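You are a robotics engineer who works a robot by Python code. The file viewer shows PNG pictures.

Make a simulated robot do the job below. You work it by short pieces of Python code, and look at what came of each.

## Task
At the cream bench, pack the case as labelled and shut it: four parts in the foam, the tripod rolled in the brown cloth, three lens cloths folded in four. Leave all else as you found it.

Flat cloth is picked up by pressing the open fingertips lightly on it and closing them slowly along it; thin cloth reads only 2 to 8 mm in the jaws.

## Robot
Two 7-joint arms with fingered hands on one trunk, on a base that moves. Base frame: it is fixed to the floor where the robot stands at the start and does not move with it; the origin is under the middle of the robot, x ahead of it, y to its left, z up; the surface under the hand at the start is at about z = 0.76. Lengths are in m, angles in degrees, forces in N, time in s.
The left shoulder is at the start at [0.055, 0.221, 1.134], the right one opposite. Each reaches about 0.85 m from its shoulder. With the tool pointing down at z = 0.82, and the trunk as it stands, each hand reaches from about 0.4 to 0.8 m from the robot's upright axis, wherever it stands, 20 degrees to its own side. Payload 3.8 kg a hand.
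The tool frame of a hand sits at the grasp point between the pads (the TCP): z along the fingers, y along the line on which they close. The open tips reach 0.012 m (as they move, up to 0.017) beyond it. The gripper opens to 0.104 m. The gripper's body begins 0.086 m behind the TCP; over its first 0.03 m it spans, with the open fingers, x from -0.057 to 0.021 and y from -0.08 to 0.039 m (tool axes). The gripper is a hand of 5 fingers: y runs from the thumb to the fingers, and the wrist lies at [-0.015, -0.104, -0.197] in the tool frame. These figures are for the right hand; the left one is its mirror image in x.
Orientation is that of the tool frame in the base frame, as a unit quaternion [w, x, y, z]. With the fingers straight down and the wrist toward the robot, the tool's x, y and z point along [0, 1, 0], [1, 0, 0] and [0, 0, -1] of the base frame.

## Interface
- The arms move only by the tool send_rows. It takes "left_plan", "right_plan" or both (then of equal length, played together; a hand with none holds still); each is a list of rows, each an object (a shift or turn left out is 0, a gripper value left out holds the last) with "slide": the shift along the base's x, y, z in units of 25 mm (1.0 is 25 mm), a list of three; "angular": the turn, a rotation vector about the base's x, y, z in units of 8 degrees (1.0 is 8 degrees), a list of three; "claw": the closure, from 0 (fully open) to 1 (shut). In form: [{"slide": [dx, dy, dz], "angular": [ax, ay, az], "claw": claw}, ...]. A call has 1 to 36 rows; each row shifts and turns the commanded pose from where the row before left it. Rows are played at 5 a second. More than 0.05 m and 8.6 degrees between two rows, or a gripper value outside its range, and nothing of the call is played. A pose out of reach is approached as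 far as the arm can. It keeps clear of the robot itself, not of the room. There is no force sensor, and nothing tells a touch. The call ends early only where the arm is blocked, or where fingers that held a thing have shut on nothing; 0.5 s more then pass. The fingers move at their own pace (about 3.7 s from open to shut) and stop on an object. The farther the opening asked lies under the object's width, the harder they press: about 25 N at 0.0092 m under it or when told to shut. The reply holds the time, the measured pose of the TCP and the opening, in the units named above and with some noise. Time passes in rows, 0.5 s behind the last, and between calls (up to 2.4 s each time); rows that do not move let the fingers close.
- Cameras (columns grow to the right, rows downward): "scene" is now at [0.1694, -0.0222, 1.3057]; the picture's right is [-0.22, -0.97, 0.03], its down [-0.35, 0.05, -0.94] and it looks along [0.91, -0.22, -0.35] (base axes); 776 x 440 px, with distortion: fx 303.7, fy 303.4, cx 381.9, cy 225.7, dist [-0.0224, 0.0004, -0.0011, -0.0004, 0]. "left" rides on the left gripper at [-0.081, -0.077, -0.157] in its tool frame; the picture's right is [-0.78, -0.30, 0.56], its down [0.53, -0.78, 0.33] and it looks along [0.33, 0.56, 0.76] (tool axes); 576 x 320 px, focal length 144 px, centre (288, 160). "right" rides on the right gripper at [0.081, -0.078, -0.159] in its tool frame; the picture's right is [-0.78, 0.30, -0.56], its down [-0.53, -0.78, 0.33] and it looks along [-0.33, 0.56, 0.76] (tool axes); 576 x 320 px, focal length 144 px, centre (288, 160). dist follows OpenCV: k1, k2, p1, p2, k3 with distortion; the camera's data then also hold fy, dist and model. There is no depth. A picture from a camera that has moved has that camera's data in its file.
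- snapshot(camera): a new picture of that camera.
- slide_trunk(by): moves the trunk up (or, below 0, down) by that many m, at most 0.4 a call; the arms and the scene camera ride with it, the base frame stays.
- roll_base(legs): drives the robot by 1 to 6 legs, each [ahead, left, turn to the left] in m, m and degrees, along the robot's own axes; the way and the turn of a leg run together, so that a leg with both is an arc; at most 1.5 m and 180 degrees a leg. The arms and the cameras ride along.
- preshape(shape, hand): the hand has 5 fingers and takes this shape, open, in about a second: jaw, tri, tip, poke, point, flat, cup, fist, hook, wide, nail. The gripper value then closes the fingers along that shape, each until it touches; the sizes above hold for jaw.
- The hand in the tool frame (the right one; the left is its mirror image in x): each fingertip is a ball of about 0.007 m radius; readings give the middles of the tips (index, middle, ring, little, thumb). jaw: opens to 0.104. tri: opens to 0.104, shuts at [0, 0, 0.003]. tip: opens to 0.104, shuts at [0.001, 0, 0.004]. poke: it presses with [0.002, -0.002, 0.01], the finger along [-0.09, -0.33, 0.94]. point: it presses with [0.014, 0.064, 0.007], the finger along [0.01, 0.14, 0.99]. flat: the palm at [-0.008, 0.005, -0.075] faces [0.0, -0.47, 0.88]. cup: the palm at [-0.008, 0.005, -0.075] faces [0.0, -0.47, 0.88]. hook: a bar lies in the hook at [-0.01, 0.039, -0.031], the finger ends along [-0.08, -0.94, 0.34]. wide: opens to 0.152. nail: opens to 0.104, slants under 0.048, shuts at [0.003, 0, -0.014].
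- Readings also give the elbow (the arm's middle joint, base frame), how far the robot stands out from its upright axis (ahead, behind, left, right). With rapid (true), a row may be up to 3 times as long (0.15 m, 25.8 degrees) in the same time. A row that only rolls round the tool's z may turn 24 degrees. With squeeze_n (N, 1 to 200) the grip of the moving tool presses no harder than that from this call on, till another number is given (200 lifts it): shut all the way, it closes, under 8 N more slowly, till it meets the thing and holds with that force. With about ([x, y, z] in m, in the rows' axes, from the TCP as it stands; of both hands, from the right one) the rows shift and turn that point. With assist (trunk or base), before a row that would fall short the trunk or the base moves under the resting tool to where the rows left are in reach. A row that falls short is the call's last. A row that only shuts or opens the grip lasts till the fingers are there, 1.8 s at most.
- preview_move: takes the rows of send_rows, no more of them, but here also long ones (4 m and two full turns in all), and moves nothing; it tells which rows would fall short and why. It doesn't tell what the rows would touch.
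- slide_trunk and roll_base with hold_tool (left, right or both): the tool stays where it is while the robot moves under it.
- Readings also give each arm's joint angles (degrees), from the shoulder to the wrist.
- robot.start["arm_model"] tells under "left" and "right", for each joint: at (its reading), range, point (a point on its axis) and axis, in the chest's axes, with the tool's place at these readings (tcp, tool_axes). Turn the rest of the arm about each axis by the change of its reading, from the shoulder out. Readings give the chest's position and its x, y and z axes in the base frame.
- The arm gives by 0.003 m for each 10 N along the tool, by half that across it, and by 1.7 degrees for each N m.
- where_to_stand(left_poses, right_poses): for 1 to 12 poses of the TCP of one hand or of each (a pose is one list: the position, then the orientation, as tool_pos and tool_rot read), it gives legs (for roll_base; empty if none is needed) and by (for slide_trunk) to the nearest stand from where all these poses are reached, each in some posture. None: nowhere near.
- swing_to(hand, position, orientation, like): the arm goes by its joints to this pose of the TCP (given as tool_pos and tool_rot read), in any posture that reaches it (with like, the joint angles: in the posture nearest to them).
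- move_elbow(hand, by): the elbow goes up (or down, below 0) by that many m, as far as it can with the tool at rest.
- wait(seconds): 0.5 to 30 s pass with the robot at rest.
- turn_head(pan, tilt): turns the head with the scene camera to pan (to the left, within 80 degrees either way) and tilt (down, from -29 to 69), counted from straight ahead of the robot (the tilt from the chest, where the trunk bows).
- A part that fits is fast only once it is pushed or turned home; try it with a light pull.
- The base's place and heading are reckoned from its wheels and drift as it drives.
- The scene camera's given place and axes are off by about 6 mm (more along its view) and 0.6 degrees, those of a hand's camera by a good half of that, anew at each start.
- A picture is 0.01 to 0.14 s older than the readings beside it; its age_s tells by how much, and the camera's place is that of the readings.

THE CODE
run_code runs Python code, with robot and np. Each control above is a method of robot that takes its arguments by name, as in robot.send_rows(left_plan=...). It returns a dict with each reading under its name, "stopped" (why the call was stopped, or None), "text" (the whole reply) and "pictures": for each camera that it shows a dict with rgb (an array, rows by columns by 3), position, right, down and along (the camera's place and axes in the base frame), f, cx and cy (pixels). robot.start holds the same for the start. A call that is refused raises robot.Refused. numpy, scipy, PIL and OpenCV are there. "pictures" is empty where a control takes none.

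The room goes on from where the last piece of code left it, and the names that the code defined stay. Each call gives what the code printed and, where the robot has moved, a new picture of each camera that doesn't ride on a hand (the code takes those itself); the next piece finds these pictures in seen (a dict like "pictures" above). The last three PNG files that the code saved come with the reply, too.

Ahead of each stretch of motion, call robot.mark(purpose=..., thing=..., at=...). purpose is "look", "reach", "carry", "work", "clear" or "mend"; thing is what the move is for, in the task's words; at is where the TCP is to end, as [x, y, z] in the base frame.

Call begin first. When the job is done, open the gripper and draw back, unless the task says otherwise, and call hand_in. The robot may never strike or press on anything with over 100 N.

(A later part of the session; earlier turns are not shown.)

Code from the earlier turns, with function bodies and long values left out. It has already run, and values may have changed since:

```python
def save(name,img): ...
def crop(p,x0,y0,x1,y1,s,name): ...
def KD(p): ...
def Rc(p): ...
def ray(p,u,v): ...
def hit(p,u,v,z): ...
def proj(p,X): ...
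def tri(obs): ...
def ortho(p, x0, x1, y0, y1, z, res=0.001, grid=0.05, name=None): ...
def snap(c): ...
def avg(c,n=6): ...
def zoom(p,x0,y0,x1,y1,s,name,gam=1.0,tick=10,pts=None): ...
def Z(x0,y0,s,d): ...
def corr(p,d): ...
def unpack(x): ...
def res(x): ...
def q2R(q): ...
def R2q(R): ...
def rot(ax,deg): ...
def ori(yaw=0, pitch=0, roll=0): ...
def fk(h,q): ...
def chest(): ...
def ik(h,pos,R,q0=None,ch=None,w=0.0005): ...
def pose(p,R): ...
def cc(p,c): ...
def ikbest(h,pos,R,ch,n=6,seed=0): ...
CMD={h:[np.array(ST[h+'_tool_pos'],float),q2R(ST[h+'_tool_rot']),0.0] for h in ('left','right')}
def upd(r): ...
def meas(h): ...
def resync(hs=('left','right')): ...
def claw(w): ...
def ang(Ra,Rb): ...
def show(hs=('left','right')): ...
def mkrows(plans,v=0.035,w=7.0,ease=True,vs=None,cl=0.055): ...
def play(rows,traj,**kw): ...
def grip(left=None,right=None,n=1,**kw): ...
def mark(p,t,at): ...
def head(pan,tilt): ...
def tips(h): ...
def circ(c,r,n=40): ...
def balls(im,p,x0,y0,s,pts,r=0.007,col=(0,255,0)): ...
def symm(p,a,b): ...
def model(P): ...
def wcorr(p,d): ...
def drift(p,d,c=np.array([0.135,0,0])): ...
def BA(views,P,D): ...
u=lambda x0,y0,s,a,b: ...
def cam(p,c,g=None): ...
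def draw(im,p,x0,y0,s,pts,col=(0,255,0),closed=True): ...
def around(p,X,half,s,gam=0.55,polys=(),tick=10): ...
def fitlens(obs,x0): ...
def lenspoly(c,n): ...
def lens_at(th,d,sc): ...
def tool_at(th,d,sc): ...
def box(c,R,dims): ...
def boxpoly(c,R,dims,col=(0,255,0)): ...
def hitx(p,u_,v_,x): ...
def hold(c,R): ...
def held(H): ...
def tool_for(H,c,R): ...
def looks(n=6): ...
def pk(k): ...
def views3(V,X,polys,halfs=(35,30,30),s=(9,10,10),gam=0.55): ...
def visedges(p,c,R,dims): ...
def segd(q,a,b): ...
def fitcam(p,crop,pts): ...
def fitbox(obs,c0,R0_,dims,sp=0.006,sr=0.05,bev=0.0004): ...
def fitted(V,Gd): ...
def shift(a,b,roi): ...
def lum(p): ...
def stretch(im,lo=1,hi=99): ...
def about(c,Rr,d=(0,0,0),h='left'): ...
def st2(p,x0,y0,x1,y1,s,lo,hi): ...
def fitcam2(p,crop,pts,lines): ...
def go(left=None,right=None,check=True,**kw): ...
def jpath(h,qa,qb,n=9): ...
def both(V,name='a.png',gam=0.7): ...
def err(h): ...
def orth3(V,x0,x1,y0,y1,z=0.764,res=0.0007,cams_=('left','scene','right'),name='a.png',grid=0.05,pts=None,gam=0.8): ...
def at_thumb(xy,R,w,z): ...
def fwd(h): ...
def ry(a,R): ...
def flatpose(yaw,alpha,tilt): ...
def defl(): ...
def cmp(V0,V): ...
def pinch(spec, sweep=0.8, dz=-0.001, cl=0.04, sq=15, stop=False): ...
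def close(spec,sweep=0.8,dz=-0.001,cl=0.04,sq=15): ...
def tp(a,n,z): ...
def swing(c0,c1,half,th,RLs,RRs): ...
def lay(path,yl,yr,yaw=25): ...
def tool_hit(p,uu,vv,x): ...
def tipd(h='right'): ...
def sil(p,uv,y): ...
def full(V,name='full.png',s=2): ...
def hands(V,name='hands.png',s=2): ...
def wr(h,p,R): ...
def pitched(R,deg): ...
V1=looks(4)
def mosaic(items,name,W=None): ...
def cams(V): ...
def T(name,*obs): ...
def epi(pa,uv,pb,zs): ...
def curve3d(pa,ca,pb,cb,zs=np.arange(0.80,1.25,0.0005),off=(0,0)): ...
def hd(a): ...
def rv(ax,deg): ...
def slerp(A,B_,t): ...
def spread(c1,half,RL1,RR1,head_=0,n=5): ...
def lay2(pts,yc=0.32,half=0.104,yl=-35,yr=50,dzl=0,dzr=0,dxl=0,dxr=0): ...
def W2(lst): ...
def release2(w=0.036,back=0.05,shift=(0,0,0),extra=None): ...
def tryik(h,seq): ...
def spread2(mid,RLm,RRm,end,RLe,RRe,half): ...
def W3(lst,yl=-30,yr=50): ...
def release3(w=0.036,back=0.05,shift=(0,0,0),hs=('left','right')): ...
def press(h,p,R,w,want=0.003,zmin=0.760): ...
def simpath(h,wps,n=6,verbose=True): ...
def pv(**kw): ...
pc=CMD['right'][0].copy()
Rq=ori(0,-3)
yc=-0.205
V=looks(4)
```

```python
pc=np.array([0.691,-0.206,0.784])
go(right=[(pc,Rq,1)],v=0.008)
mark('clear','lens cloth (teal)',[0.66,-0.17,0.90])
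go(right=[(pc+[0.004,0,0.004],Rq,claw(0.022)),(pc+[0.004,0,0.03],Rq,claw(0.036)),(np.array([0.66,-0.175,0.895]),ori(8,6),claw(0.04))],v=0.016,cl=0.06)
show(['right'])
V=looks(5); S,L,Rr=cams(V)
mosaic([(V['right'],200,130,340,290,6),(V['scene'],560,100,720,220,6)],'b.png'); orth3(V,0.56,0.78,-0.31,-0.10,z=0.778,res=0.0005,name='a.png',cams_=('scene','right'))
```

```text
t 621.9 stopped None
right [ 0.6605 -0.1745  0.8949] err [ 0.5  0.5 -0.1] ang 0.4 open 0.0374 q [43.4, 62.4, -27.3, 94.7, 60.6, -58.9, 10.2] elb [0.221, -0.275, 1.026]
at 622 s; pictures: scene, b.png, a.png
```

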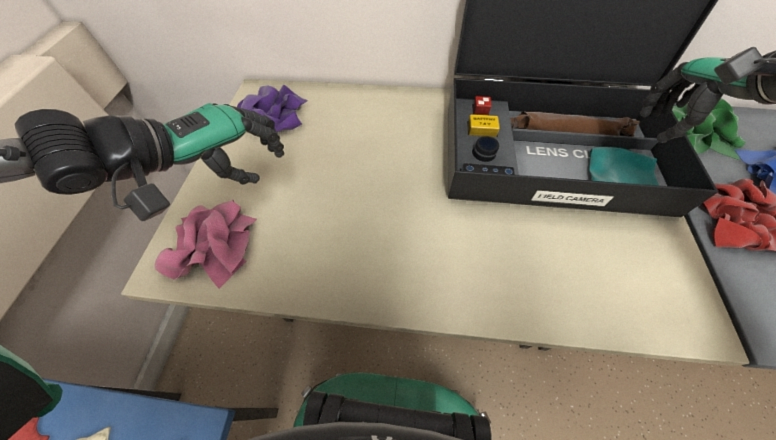

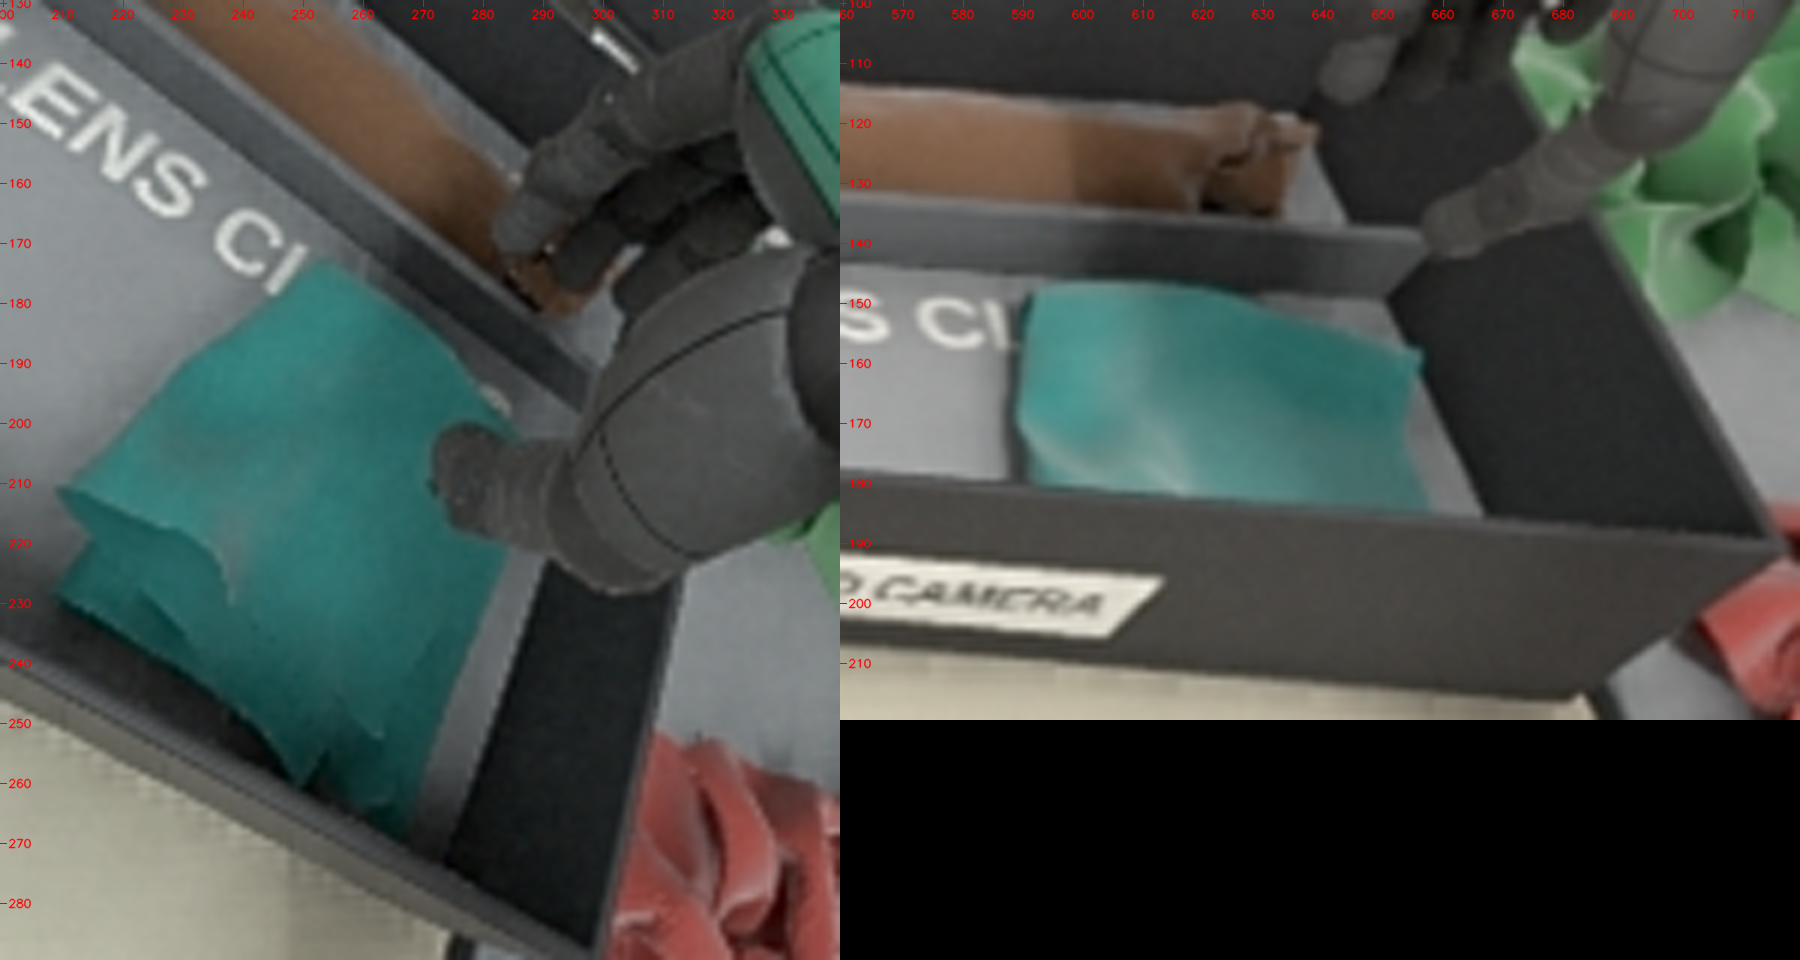

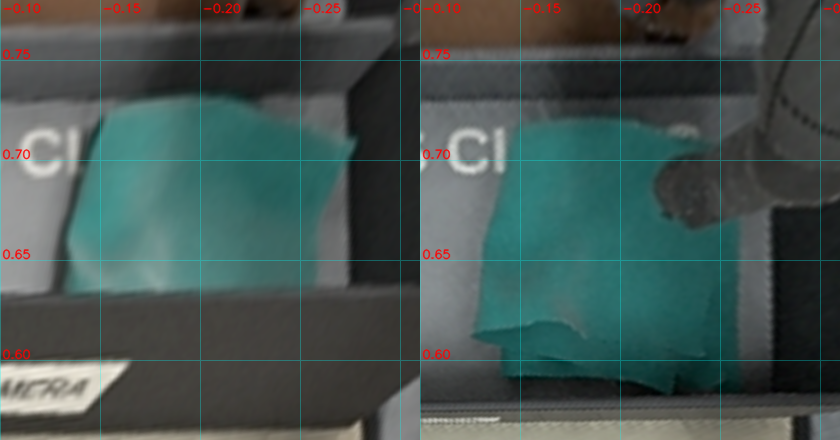

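```python
V=looks(8); S,L,Rr=cams(V)
mosaic([(V['scene'],145,190,270,300,8),(V1['scene'],35,195,160,305,7)],'a.png')
hands(V)
```

```text
at 622 s; pictures: a.png, hands.png
```

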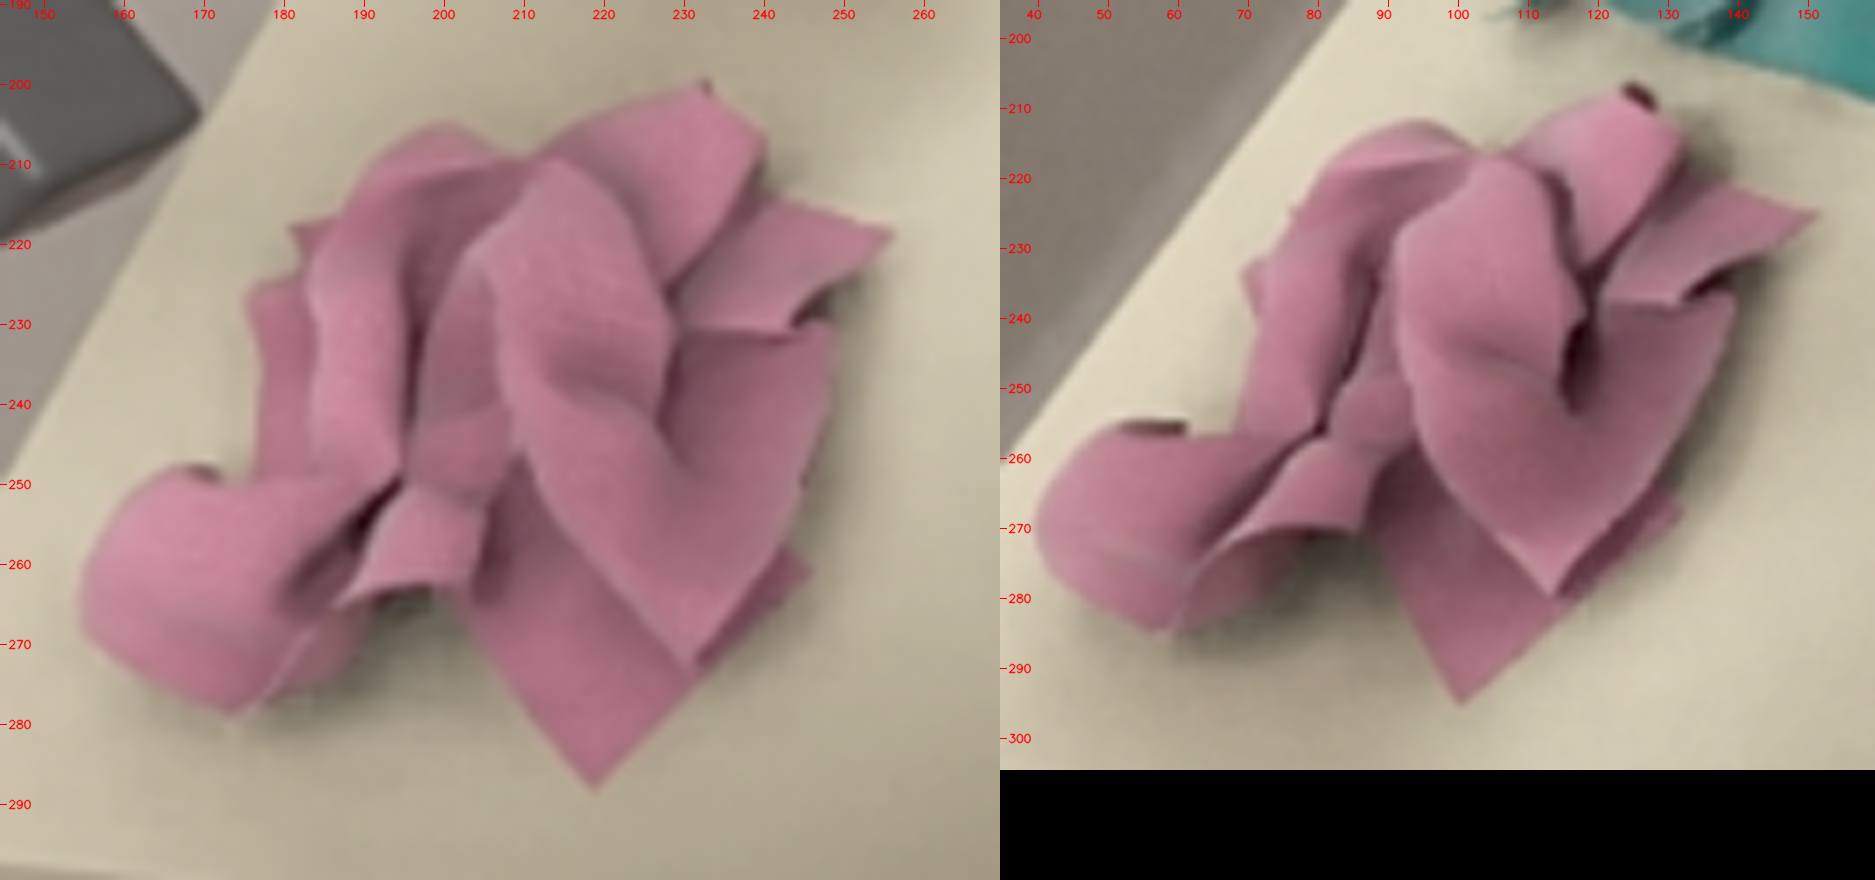

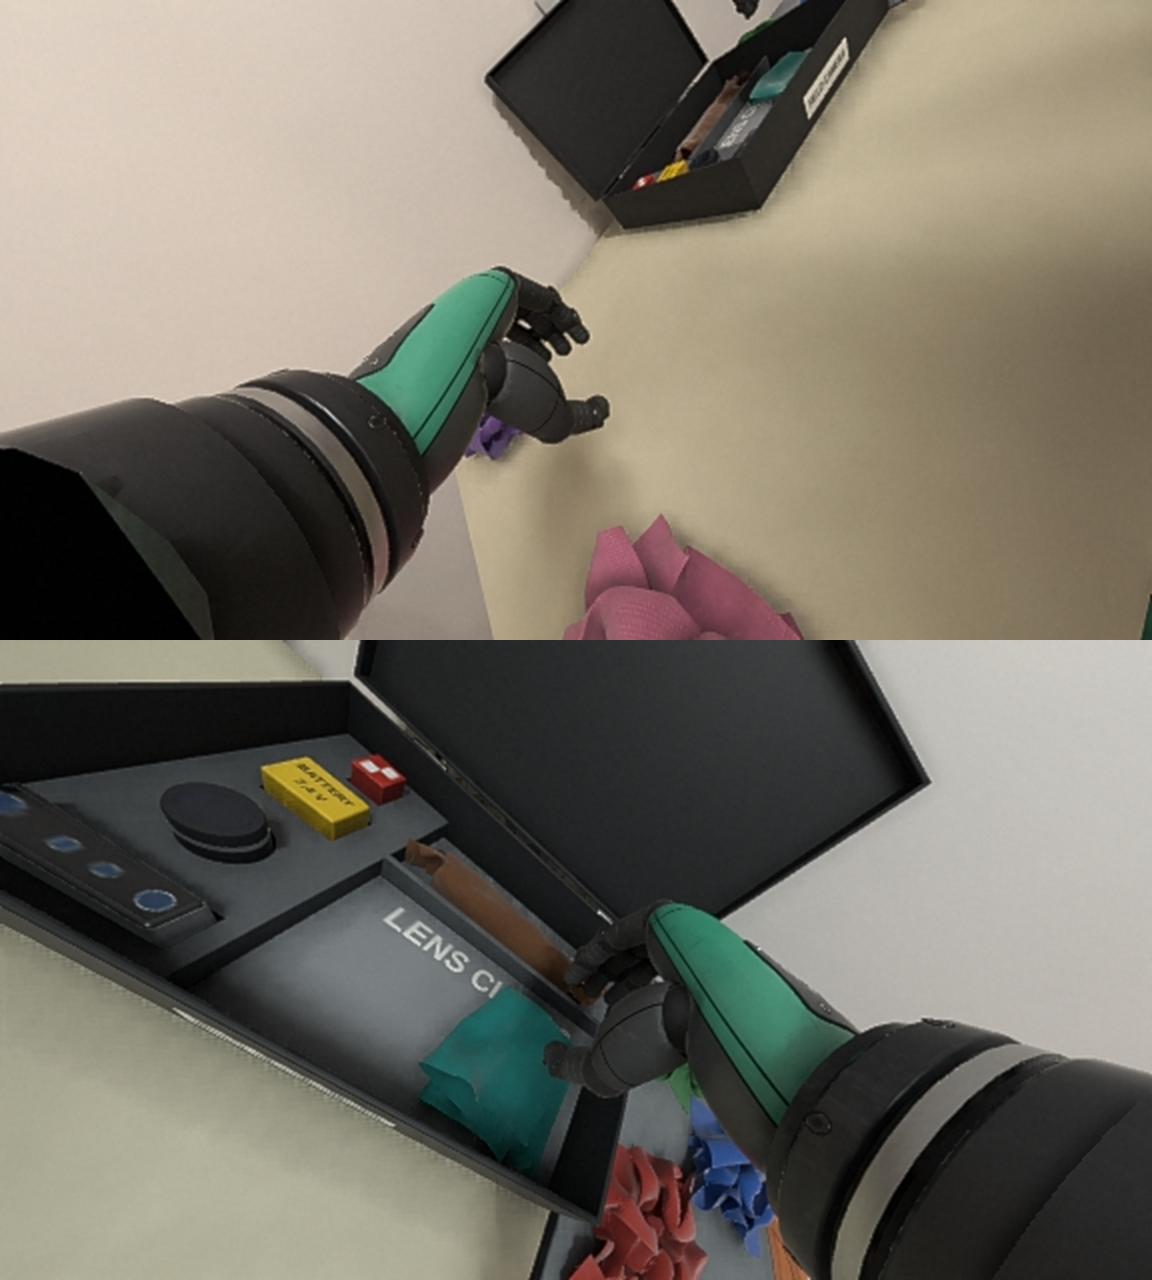

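```python
R=ori(-45,1); w=0.036
p=at_thumb((0.455,0.514),R,w,0.770)
mark('reach','lens cloth (pink)',p.tolist())
go(left=[(p+[0.01,-0.015,0.075],ori(-42,8),claw(w)),(p+[0,0,0.04],R,claw(w))],
   right=[(np.array([0.60,0.0,0.93]),ori(28,22),claw(0.04)),(np.array([0.55,0.17,0.94]),ori(48,35),claw(0.04))],v=0.035,w=8)
show(); print(tips('left').round(4))
V=looks(6); S,L,Rr=cams(V)
mosaic([(V['left'],250,140,360,260,7),(V['right'],20,0,200,130,6)],'b.png')
```

```text
t 624.8 stopped None
left [0.4729 0.4944 0.8093] err [ 0.2 -1.9 -0.7] ang 0.2 open 0.0351 q [14.5, 94.0, -30.7, 121.0, 95.9, -30.3, -24.4] elb [0.1381, 0.7118, 1.1411]
right [0.5501 0.1701 0.9405] err [0.1 0.1 0.5] ang 0.2 open 0.0374 q [33.1, 48.3, -35.9, 127.8, 46.9, -37.2, 9.7] elb [0.2219, -0.2279, 0.9539]
[[0.4868 0.4728 0.8059]
 [0.4995 0.4835 0.8057]
 [0.5116 0.4971 0.8099]
 [0.5222 0.5049 0.8224]
 [0.4548 0.5137 0.8066]]
at 625 s; pictures: scene, b.png
```

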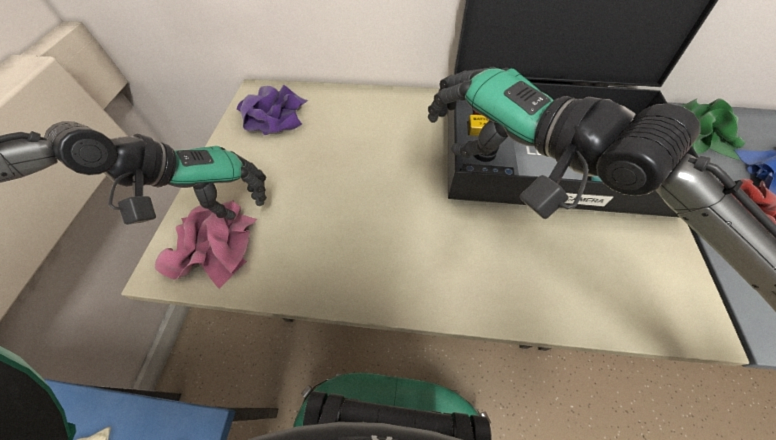

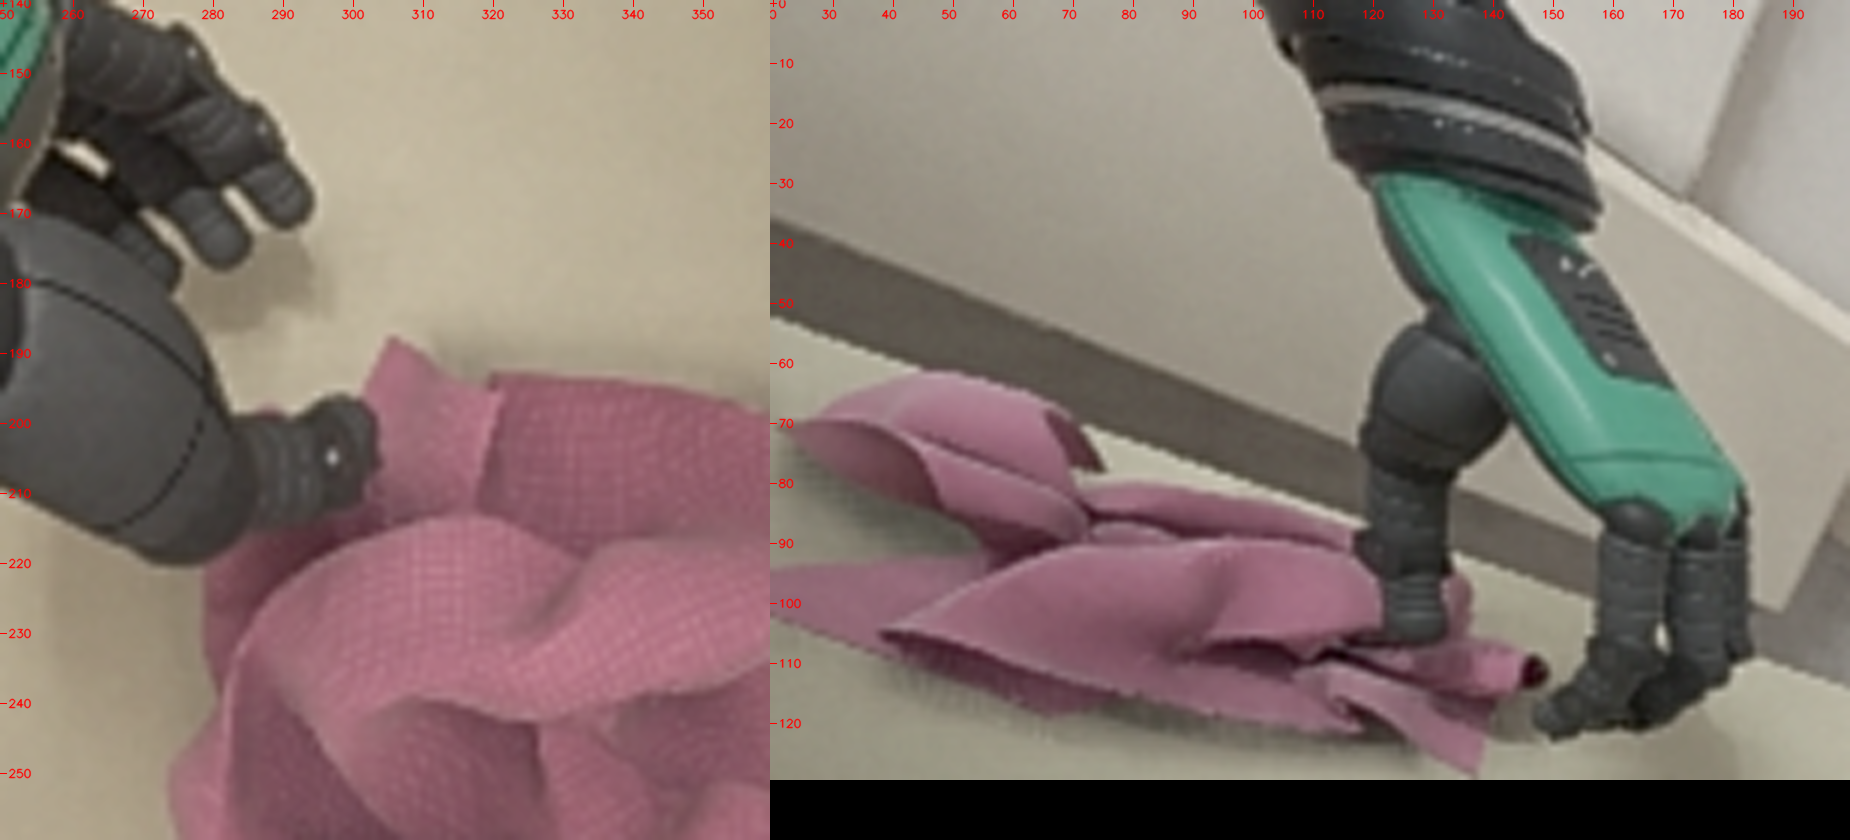

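```python
T('pinkA',(L,305.5,187.5),(Rr,137.5,128.5),(S,256.5,218.5))
T('ridge end',(L,321,196),(Rr,112.5,115.5),(S,243.5,231))
T('ridge in',(L,318,210),(Rr,106,112),(S,229,230.5))
print(hit(L,305.5,187.5,0.765),hit(L,301,196,0.765))
```

```text
pinkA [0.4778 0.4916 0.7644] [[0.1, -0.1], [0.5, -0.0], [-0.1, 0.4]]
ridge end [0.44   0.4955 0.781 ] [[0.6, -0.0], [1.3, -0.1], [-0.1, 0.5]]
ridge in [0.4364 0.5167 0.7782] [[1.9, 2.3], [4.3, -1.8], [3.0, 2.3]]
[0.4776 0.4918 0.765 ] [0.4803 0.5072 0.765 ]
at 625 s; pictures: none, as the robot has not moved
```

```python
w=0.034
p=at_thumb((0.4555,0.5165),R,w,0.770)
p=press('left',p,R,w)
print(tips('left').round(4))
close({'left':(p,R,w)},sweep=-0.9,dz=-0.0005,cl=0.04)
V=looks(5); S,L,Rr=cams(V)
mosaic([(V['left'],255,145,345,235,8),(V['right'],80,80,170,150,10)],'b.png')
```

```text
z 0.77 err 2.8
[[0.4864 0.4756 0.7693]
 [0.4985 0.4876 0.7695]
 [0.5093 0.5001 0.7733]
 [0.5221 0.5087 0.7855]
 [0.4539 0.5139 0.7692]]
t 629.2 stopped None
left [0.4642 0.5077 0.7719] err [ 2.5 -2.6  2.4] ang 0.5 open 0.0035 q [11.3, 92.8, -33.9, 117.8, 98.1, -25.0, -31.1] elb [0.1371, 0.7119, 1.132]
at 629 s; pictures: scene, b.png
```

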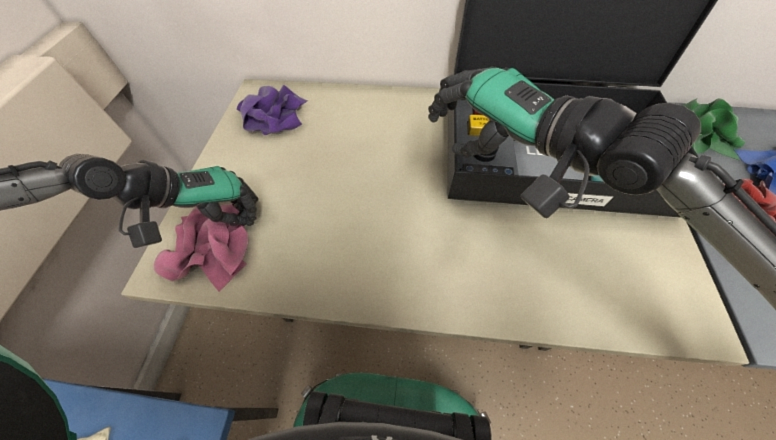

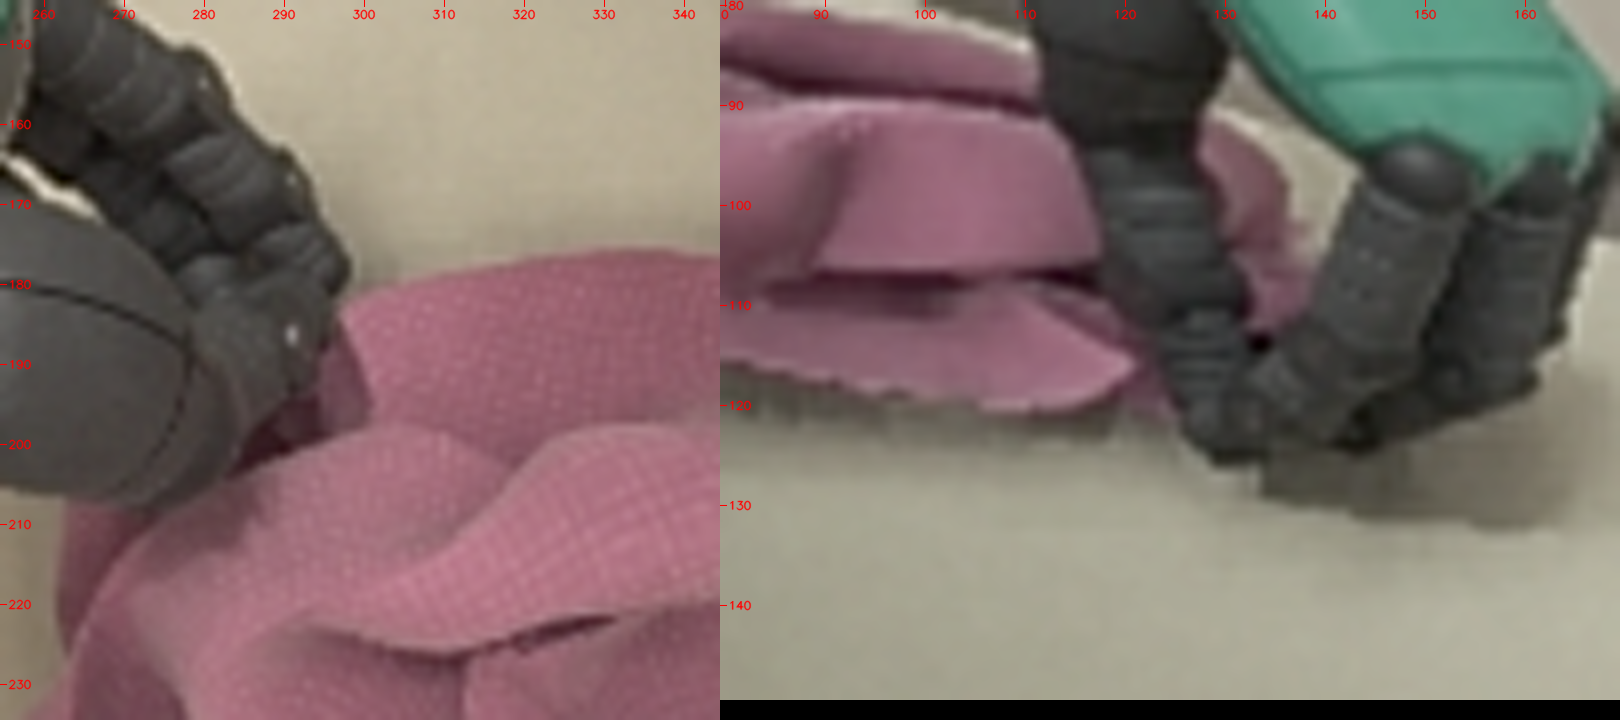

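```python
pc=CMD['left'][0].copy()
mark('carry','lens cloth (pink)',[0.60,0.32,1.27])
go(left=[(pc+[0.008,-0.008,0.035],ori(-45,4),1),(pc+[0.025,-0.025,0.08],ori(-42,10),1)],v=0.018)
show(['left'])
V=looks(4); S,L,Rr=cams(V)
mosaic([(V['left'],255,145,355,255,7),(V['right'],70,40,200,150,7)],'b.png')
```

```text
!! stopped in row 6 (left hand): the held thing left the tool; the commanded pose is now the measured one []
t 630.5 stopped stopped in row 6 (left hand): the held thing left the tool; the commanded pose is now the measured one
left [0.483  0.4871 0.8404] err [0. 0. 0.] ang 0.0 open 0.0 q [17.3, 101.0, -34.8, 123.7, 111.0, -19.0, -33.9] elb [0.1313, 0.71, 1.176]
at 631 s; pictures: scene, b.png
```

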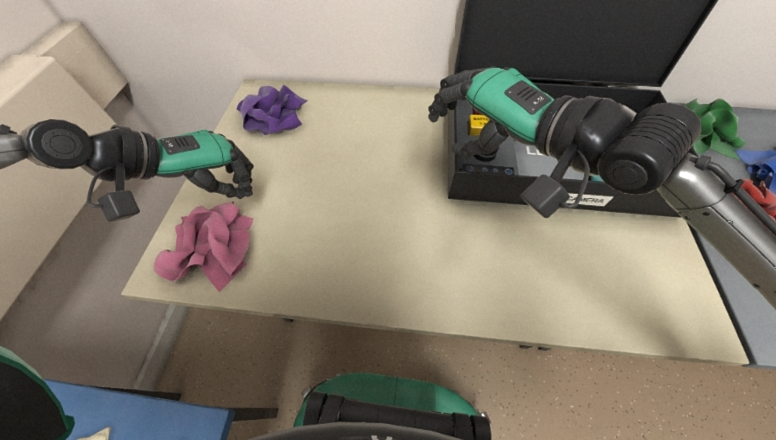

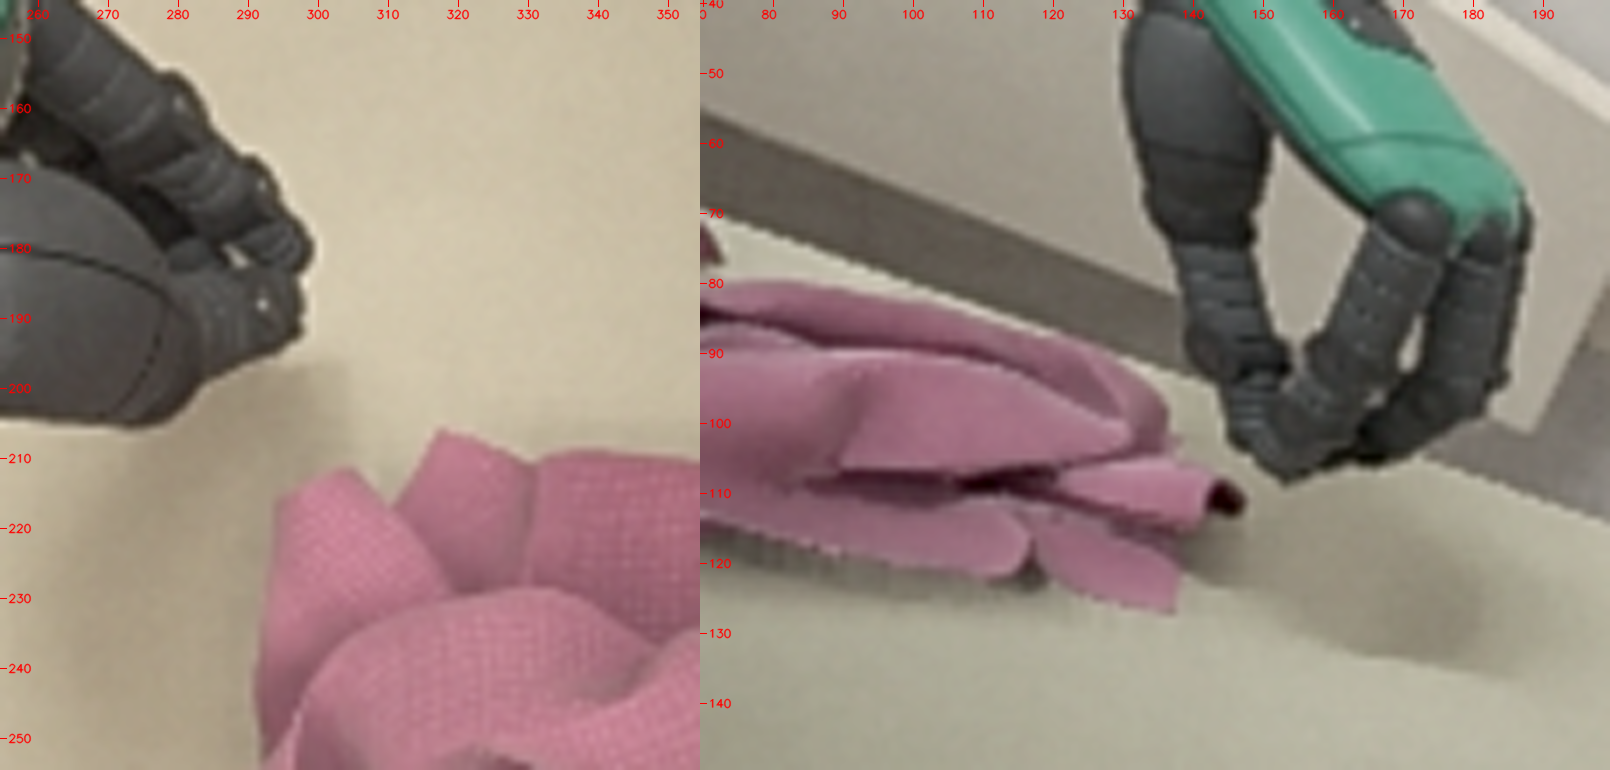

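```python
V=looks(6); S,L,Rr=cams(V)
mosaic([(V['scene'],200,190,265,245,10),(V['left'],280,200,345,255,10),(V['right'],105,90,160,130,11)],'b.png')
T('tube end top',(L,303,211.5),(Rr,142,108),(S,238,206))
T('tube end left',(L,294,215.5),(Rr,147,111),(S,233,202))
print(hit(L,303,230,0.79),hit(L,293,235,0.785),hit(L,318,228,0.78))
```

```text
tube end top [0.4771 0.5142 0.8024] [[-0.9, -1.7], [-0.4, 0.9], [-1.9, 0.3]]
tube end left [0.4907 0.5286 0.7942] [[0.7, 0.5], [0.6, -0.3], [0.4, 0.0]]
[0.4702 0.5397 0.79  ] [0.4859 0.5555 0.785 ] [0.4548 0.5273 0.78  ]
at 631 s; pictures: b.png
```

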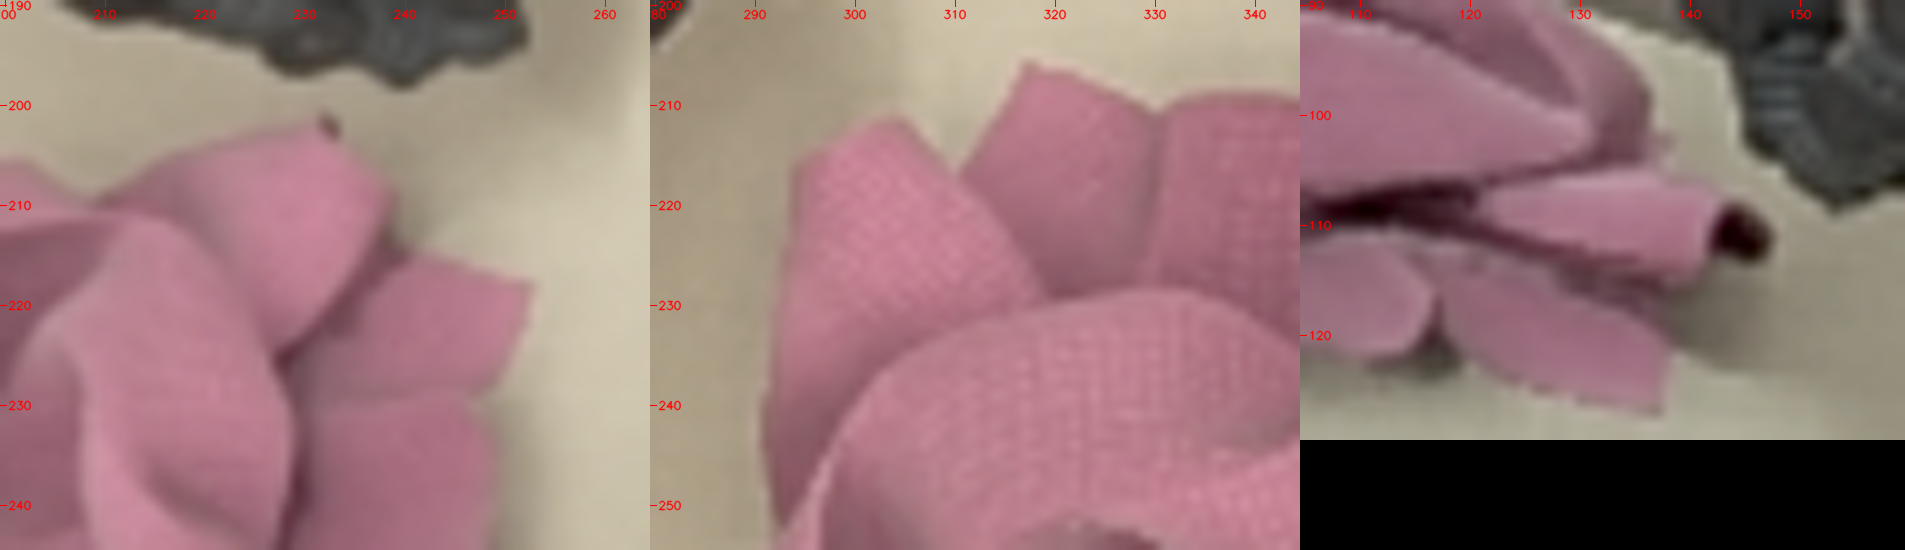

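```python
R=ori(42,2); w=0.05
p=np.array([0.477,0.534,0.788])
mark('mend','lens cloth (pink)',p.tolist())
go(left=[(p+[0.003,-0.02,0.06],ori(5,4),claw(0.03)),(p+[0,0,0.045],R,claw(w)),(p,R,claw(w)),(p,R,1)],v=0.018,w=8,cl=0.085,squeeze_n=15)
grip(left=1,squeeze_n=15)
show(['left'])
V=looks(4); S,L,Rr=cams(V)
mosaic([(V['left'],250,135,350,235,7),(V['right'],80,60,200,150,7)],'b.png')
```

```text
t 636.8 stopped None
left [0.4773 0.5343 0.7875] err [ 0.3  0.3 -0.5] ang 0.3 open 0.009 q [28.4, 77.2, -46.5, 130.6, 23.7, -82.5, 98.7] elb [0.16, 0.7, 1.0588]
at 637 s; pictures: scene, b.png
```

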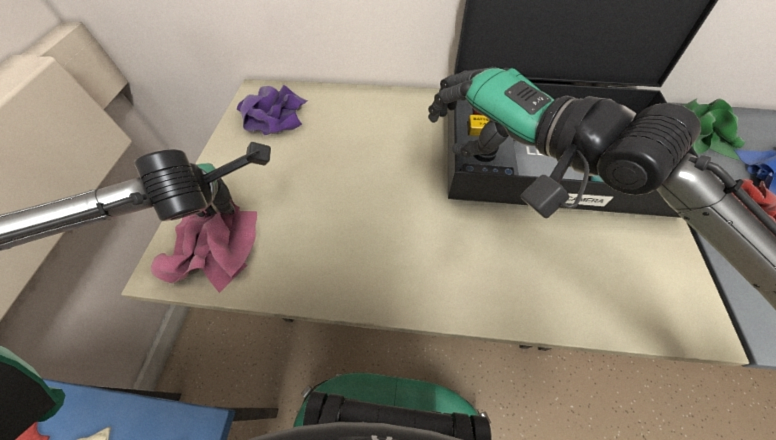

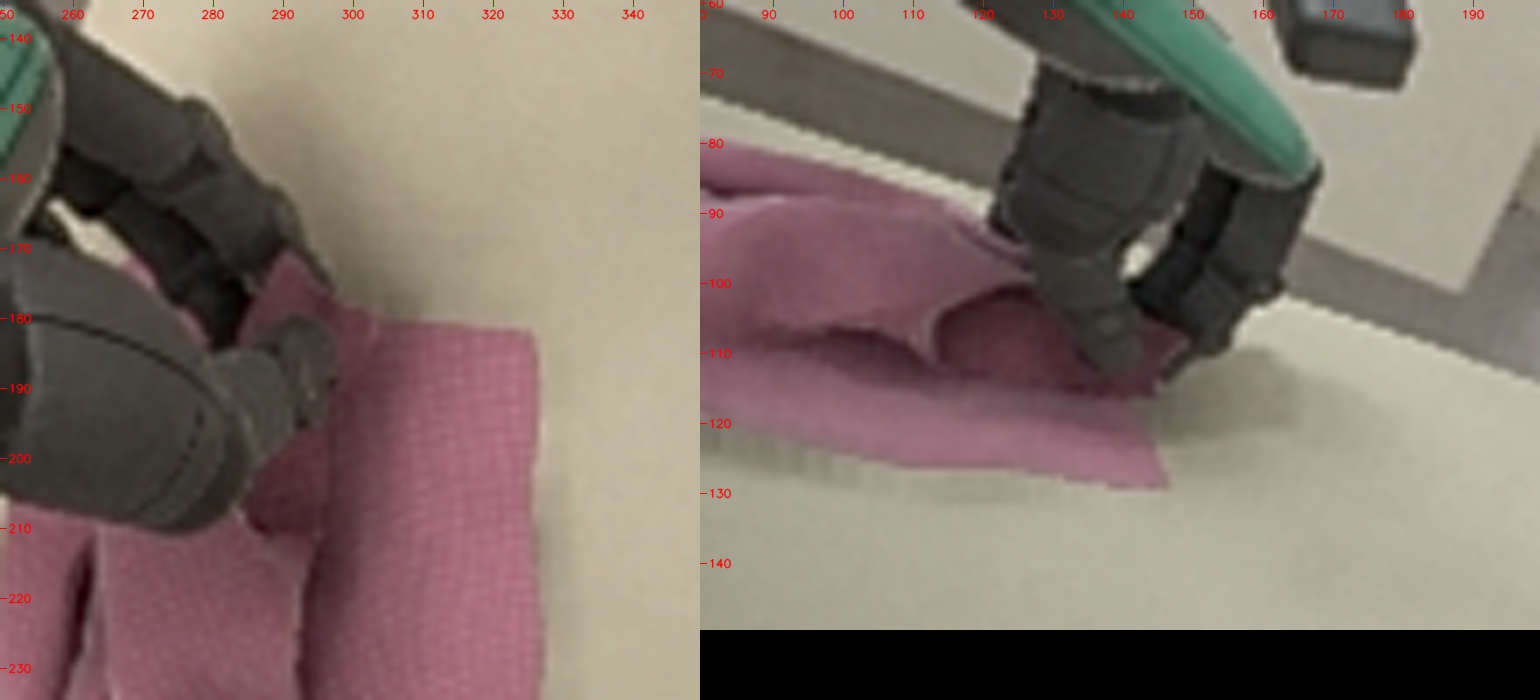

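```python
pc=CMD['left'][0].copy(); pr0=CMD['right'][0].copy()
mark('carry','lens cloth (pink)',[0.60,0.31,1.31])
go(left=[(pc+[0.005,0,0.06],ori(38,4),1),(np.array([0.55,0.47,1.02]),ori(5,18),1),(np.array([0.60,0.31,1.31]),ori(-28,48),1)],
   right=[(pr0+[0,0,0.003],ori(48,38),claw(0.04)),(np.array([0.535,0.165,0.96]),ori(47,58),claw(0.045)),(np.array([0.52,0.16,0.98]),ori(45,82),claw(0.045))],v=0.032,w=8)
show()
```

```text
t 641.3 stopped None
left [0.6    0.3099 1.3107] err [ 0.  -0.1  0.7] ang 0.4 open 0.0047 q [85.5, 43.8, -28.8, 115.6, 56.4, -68.1, 29.3] elb [0.334, 0.612, 1.1071]
right [0.5203 0.1594 0.9809] err [ 0.3 -0.6  0.9] ang 0.4 open 0.0433 q [6.6, 44.0, -31.0, 122.6, 32.5, 25.4, 2.8] elb [0.1319, -0.214, 0.9119]
at 641 s; pictures: scene
```

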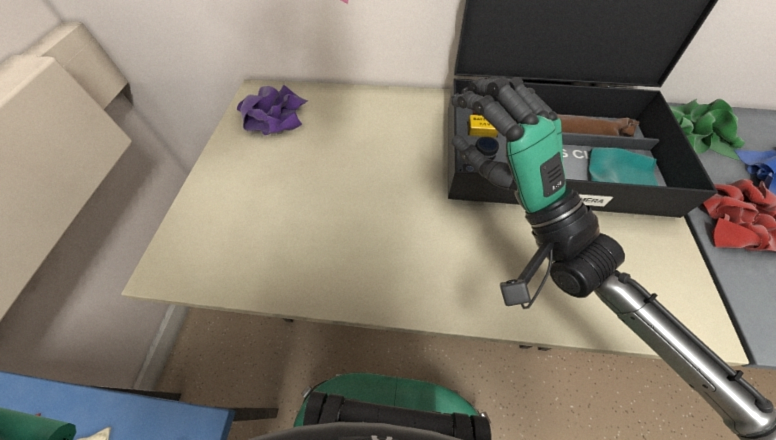

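```python
V=looks(6); S,L,Rr=cams(V)
mosaic([(V['scene'],270,0,430,90,6),(V['right'],180,40,300,190,6)],'a.png')
mosaic([(V['left'],260,160,440,320,6)],'b.png')
```

```text
at 643 s; pictures: a.png, b.png
```

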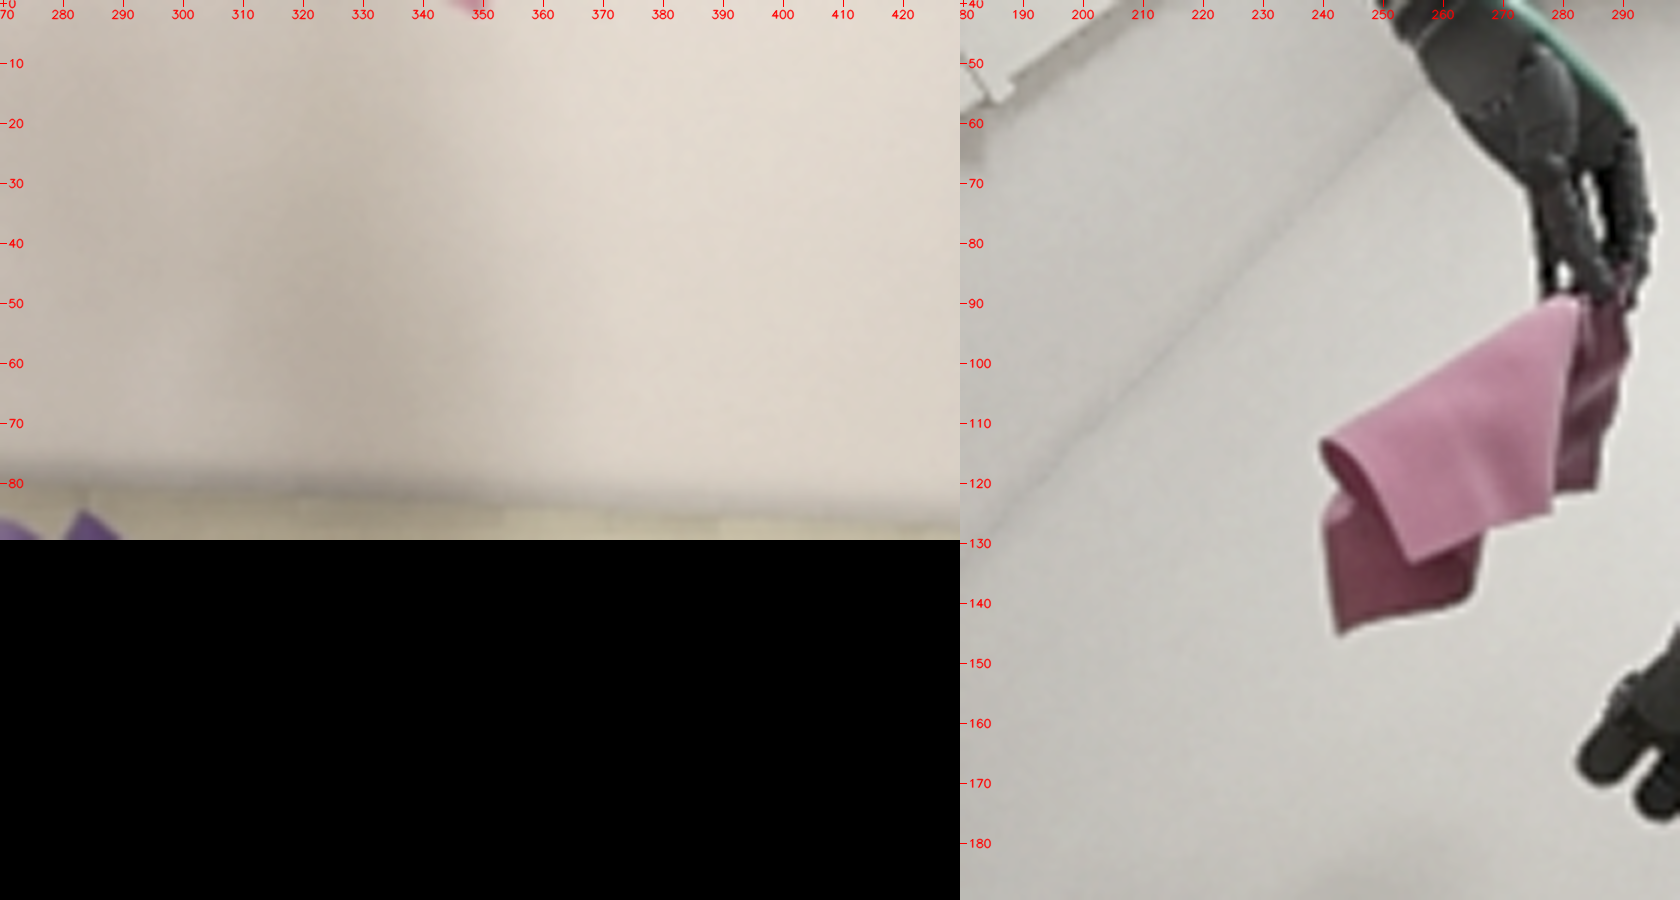

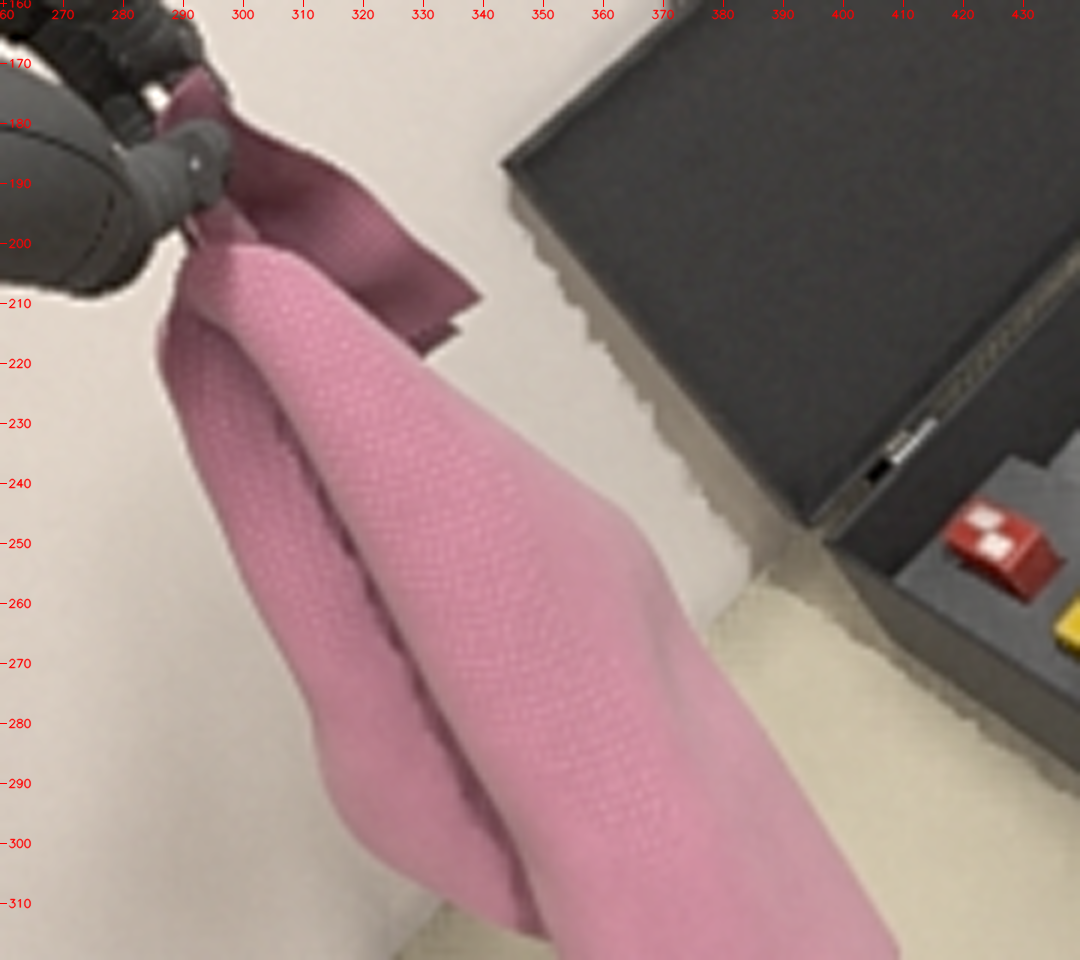

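```python
mark('carry','lens cloth (pink)',[0.60,0.29,1.25])
go(left=[(np.array([0.60,0.29,1.25]),CMD['left'][1],1)],v=0.012)
show(['left'])
```

```text
t 644.9 stopped None
left [0.6003 0.2907 1.2501] err [0.3 0.7 0.1] ang 0.3 open 0.0047 q [76.3, 46.2, -30.8, 123.3, 48.9, -62.9, 34.7] elb [0.3189, 0.6209, 1.0749]
at 645 s; pictures: scene
```

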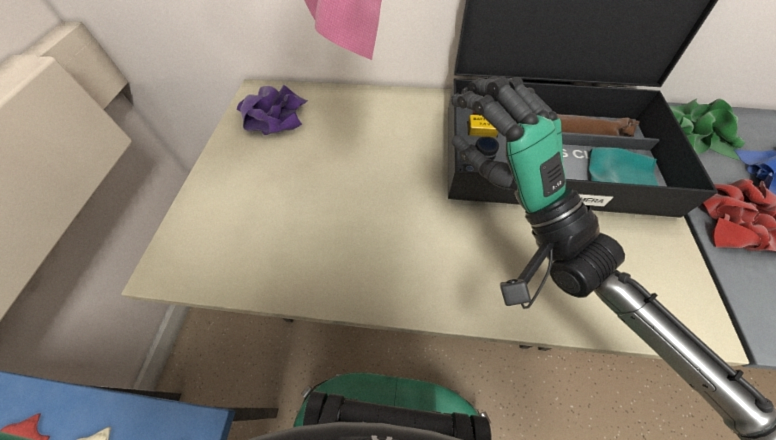

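```python
V=looks(8); S,L,Rr=cams(V)
mosaic([(V['scene'],290,0,420,70,7),(V['right'],215,95,300,180,10)],'a.png')
```

```text
at 646 s; pictures: a.png
```

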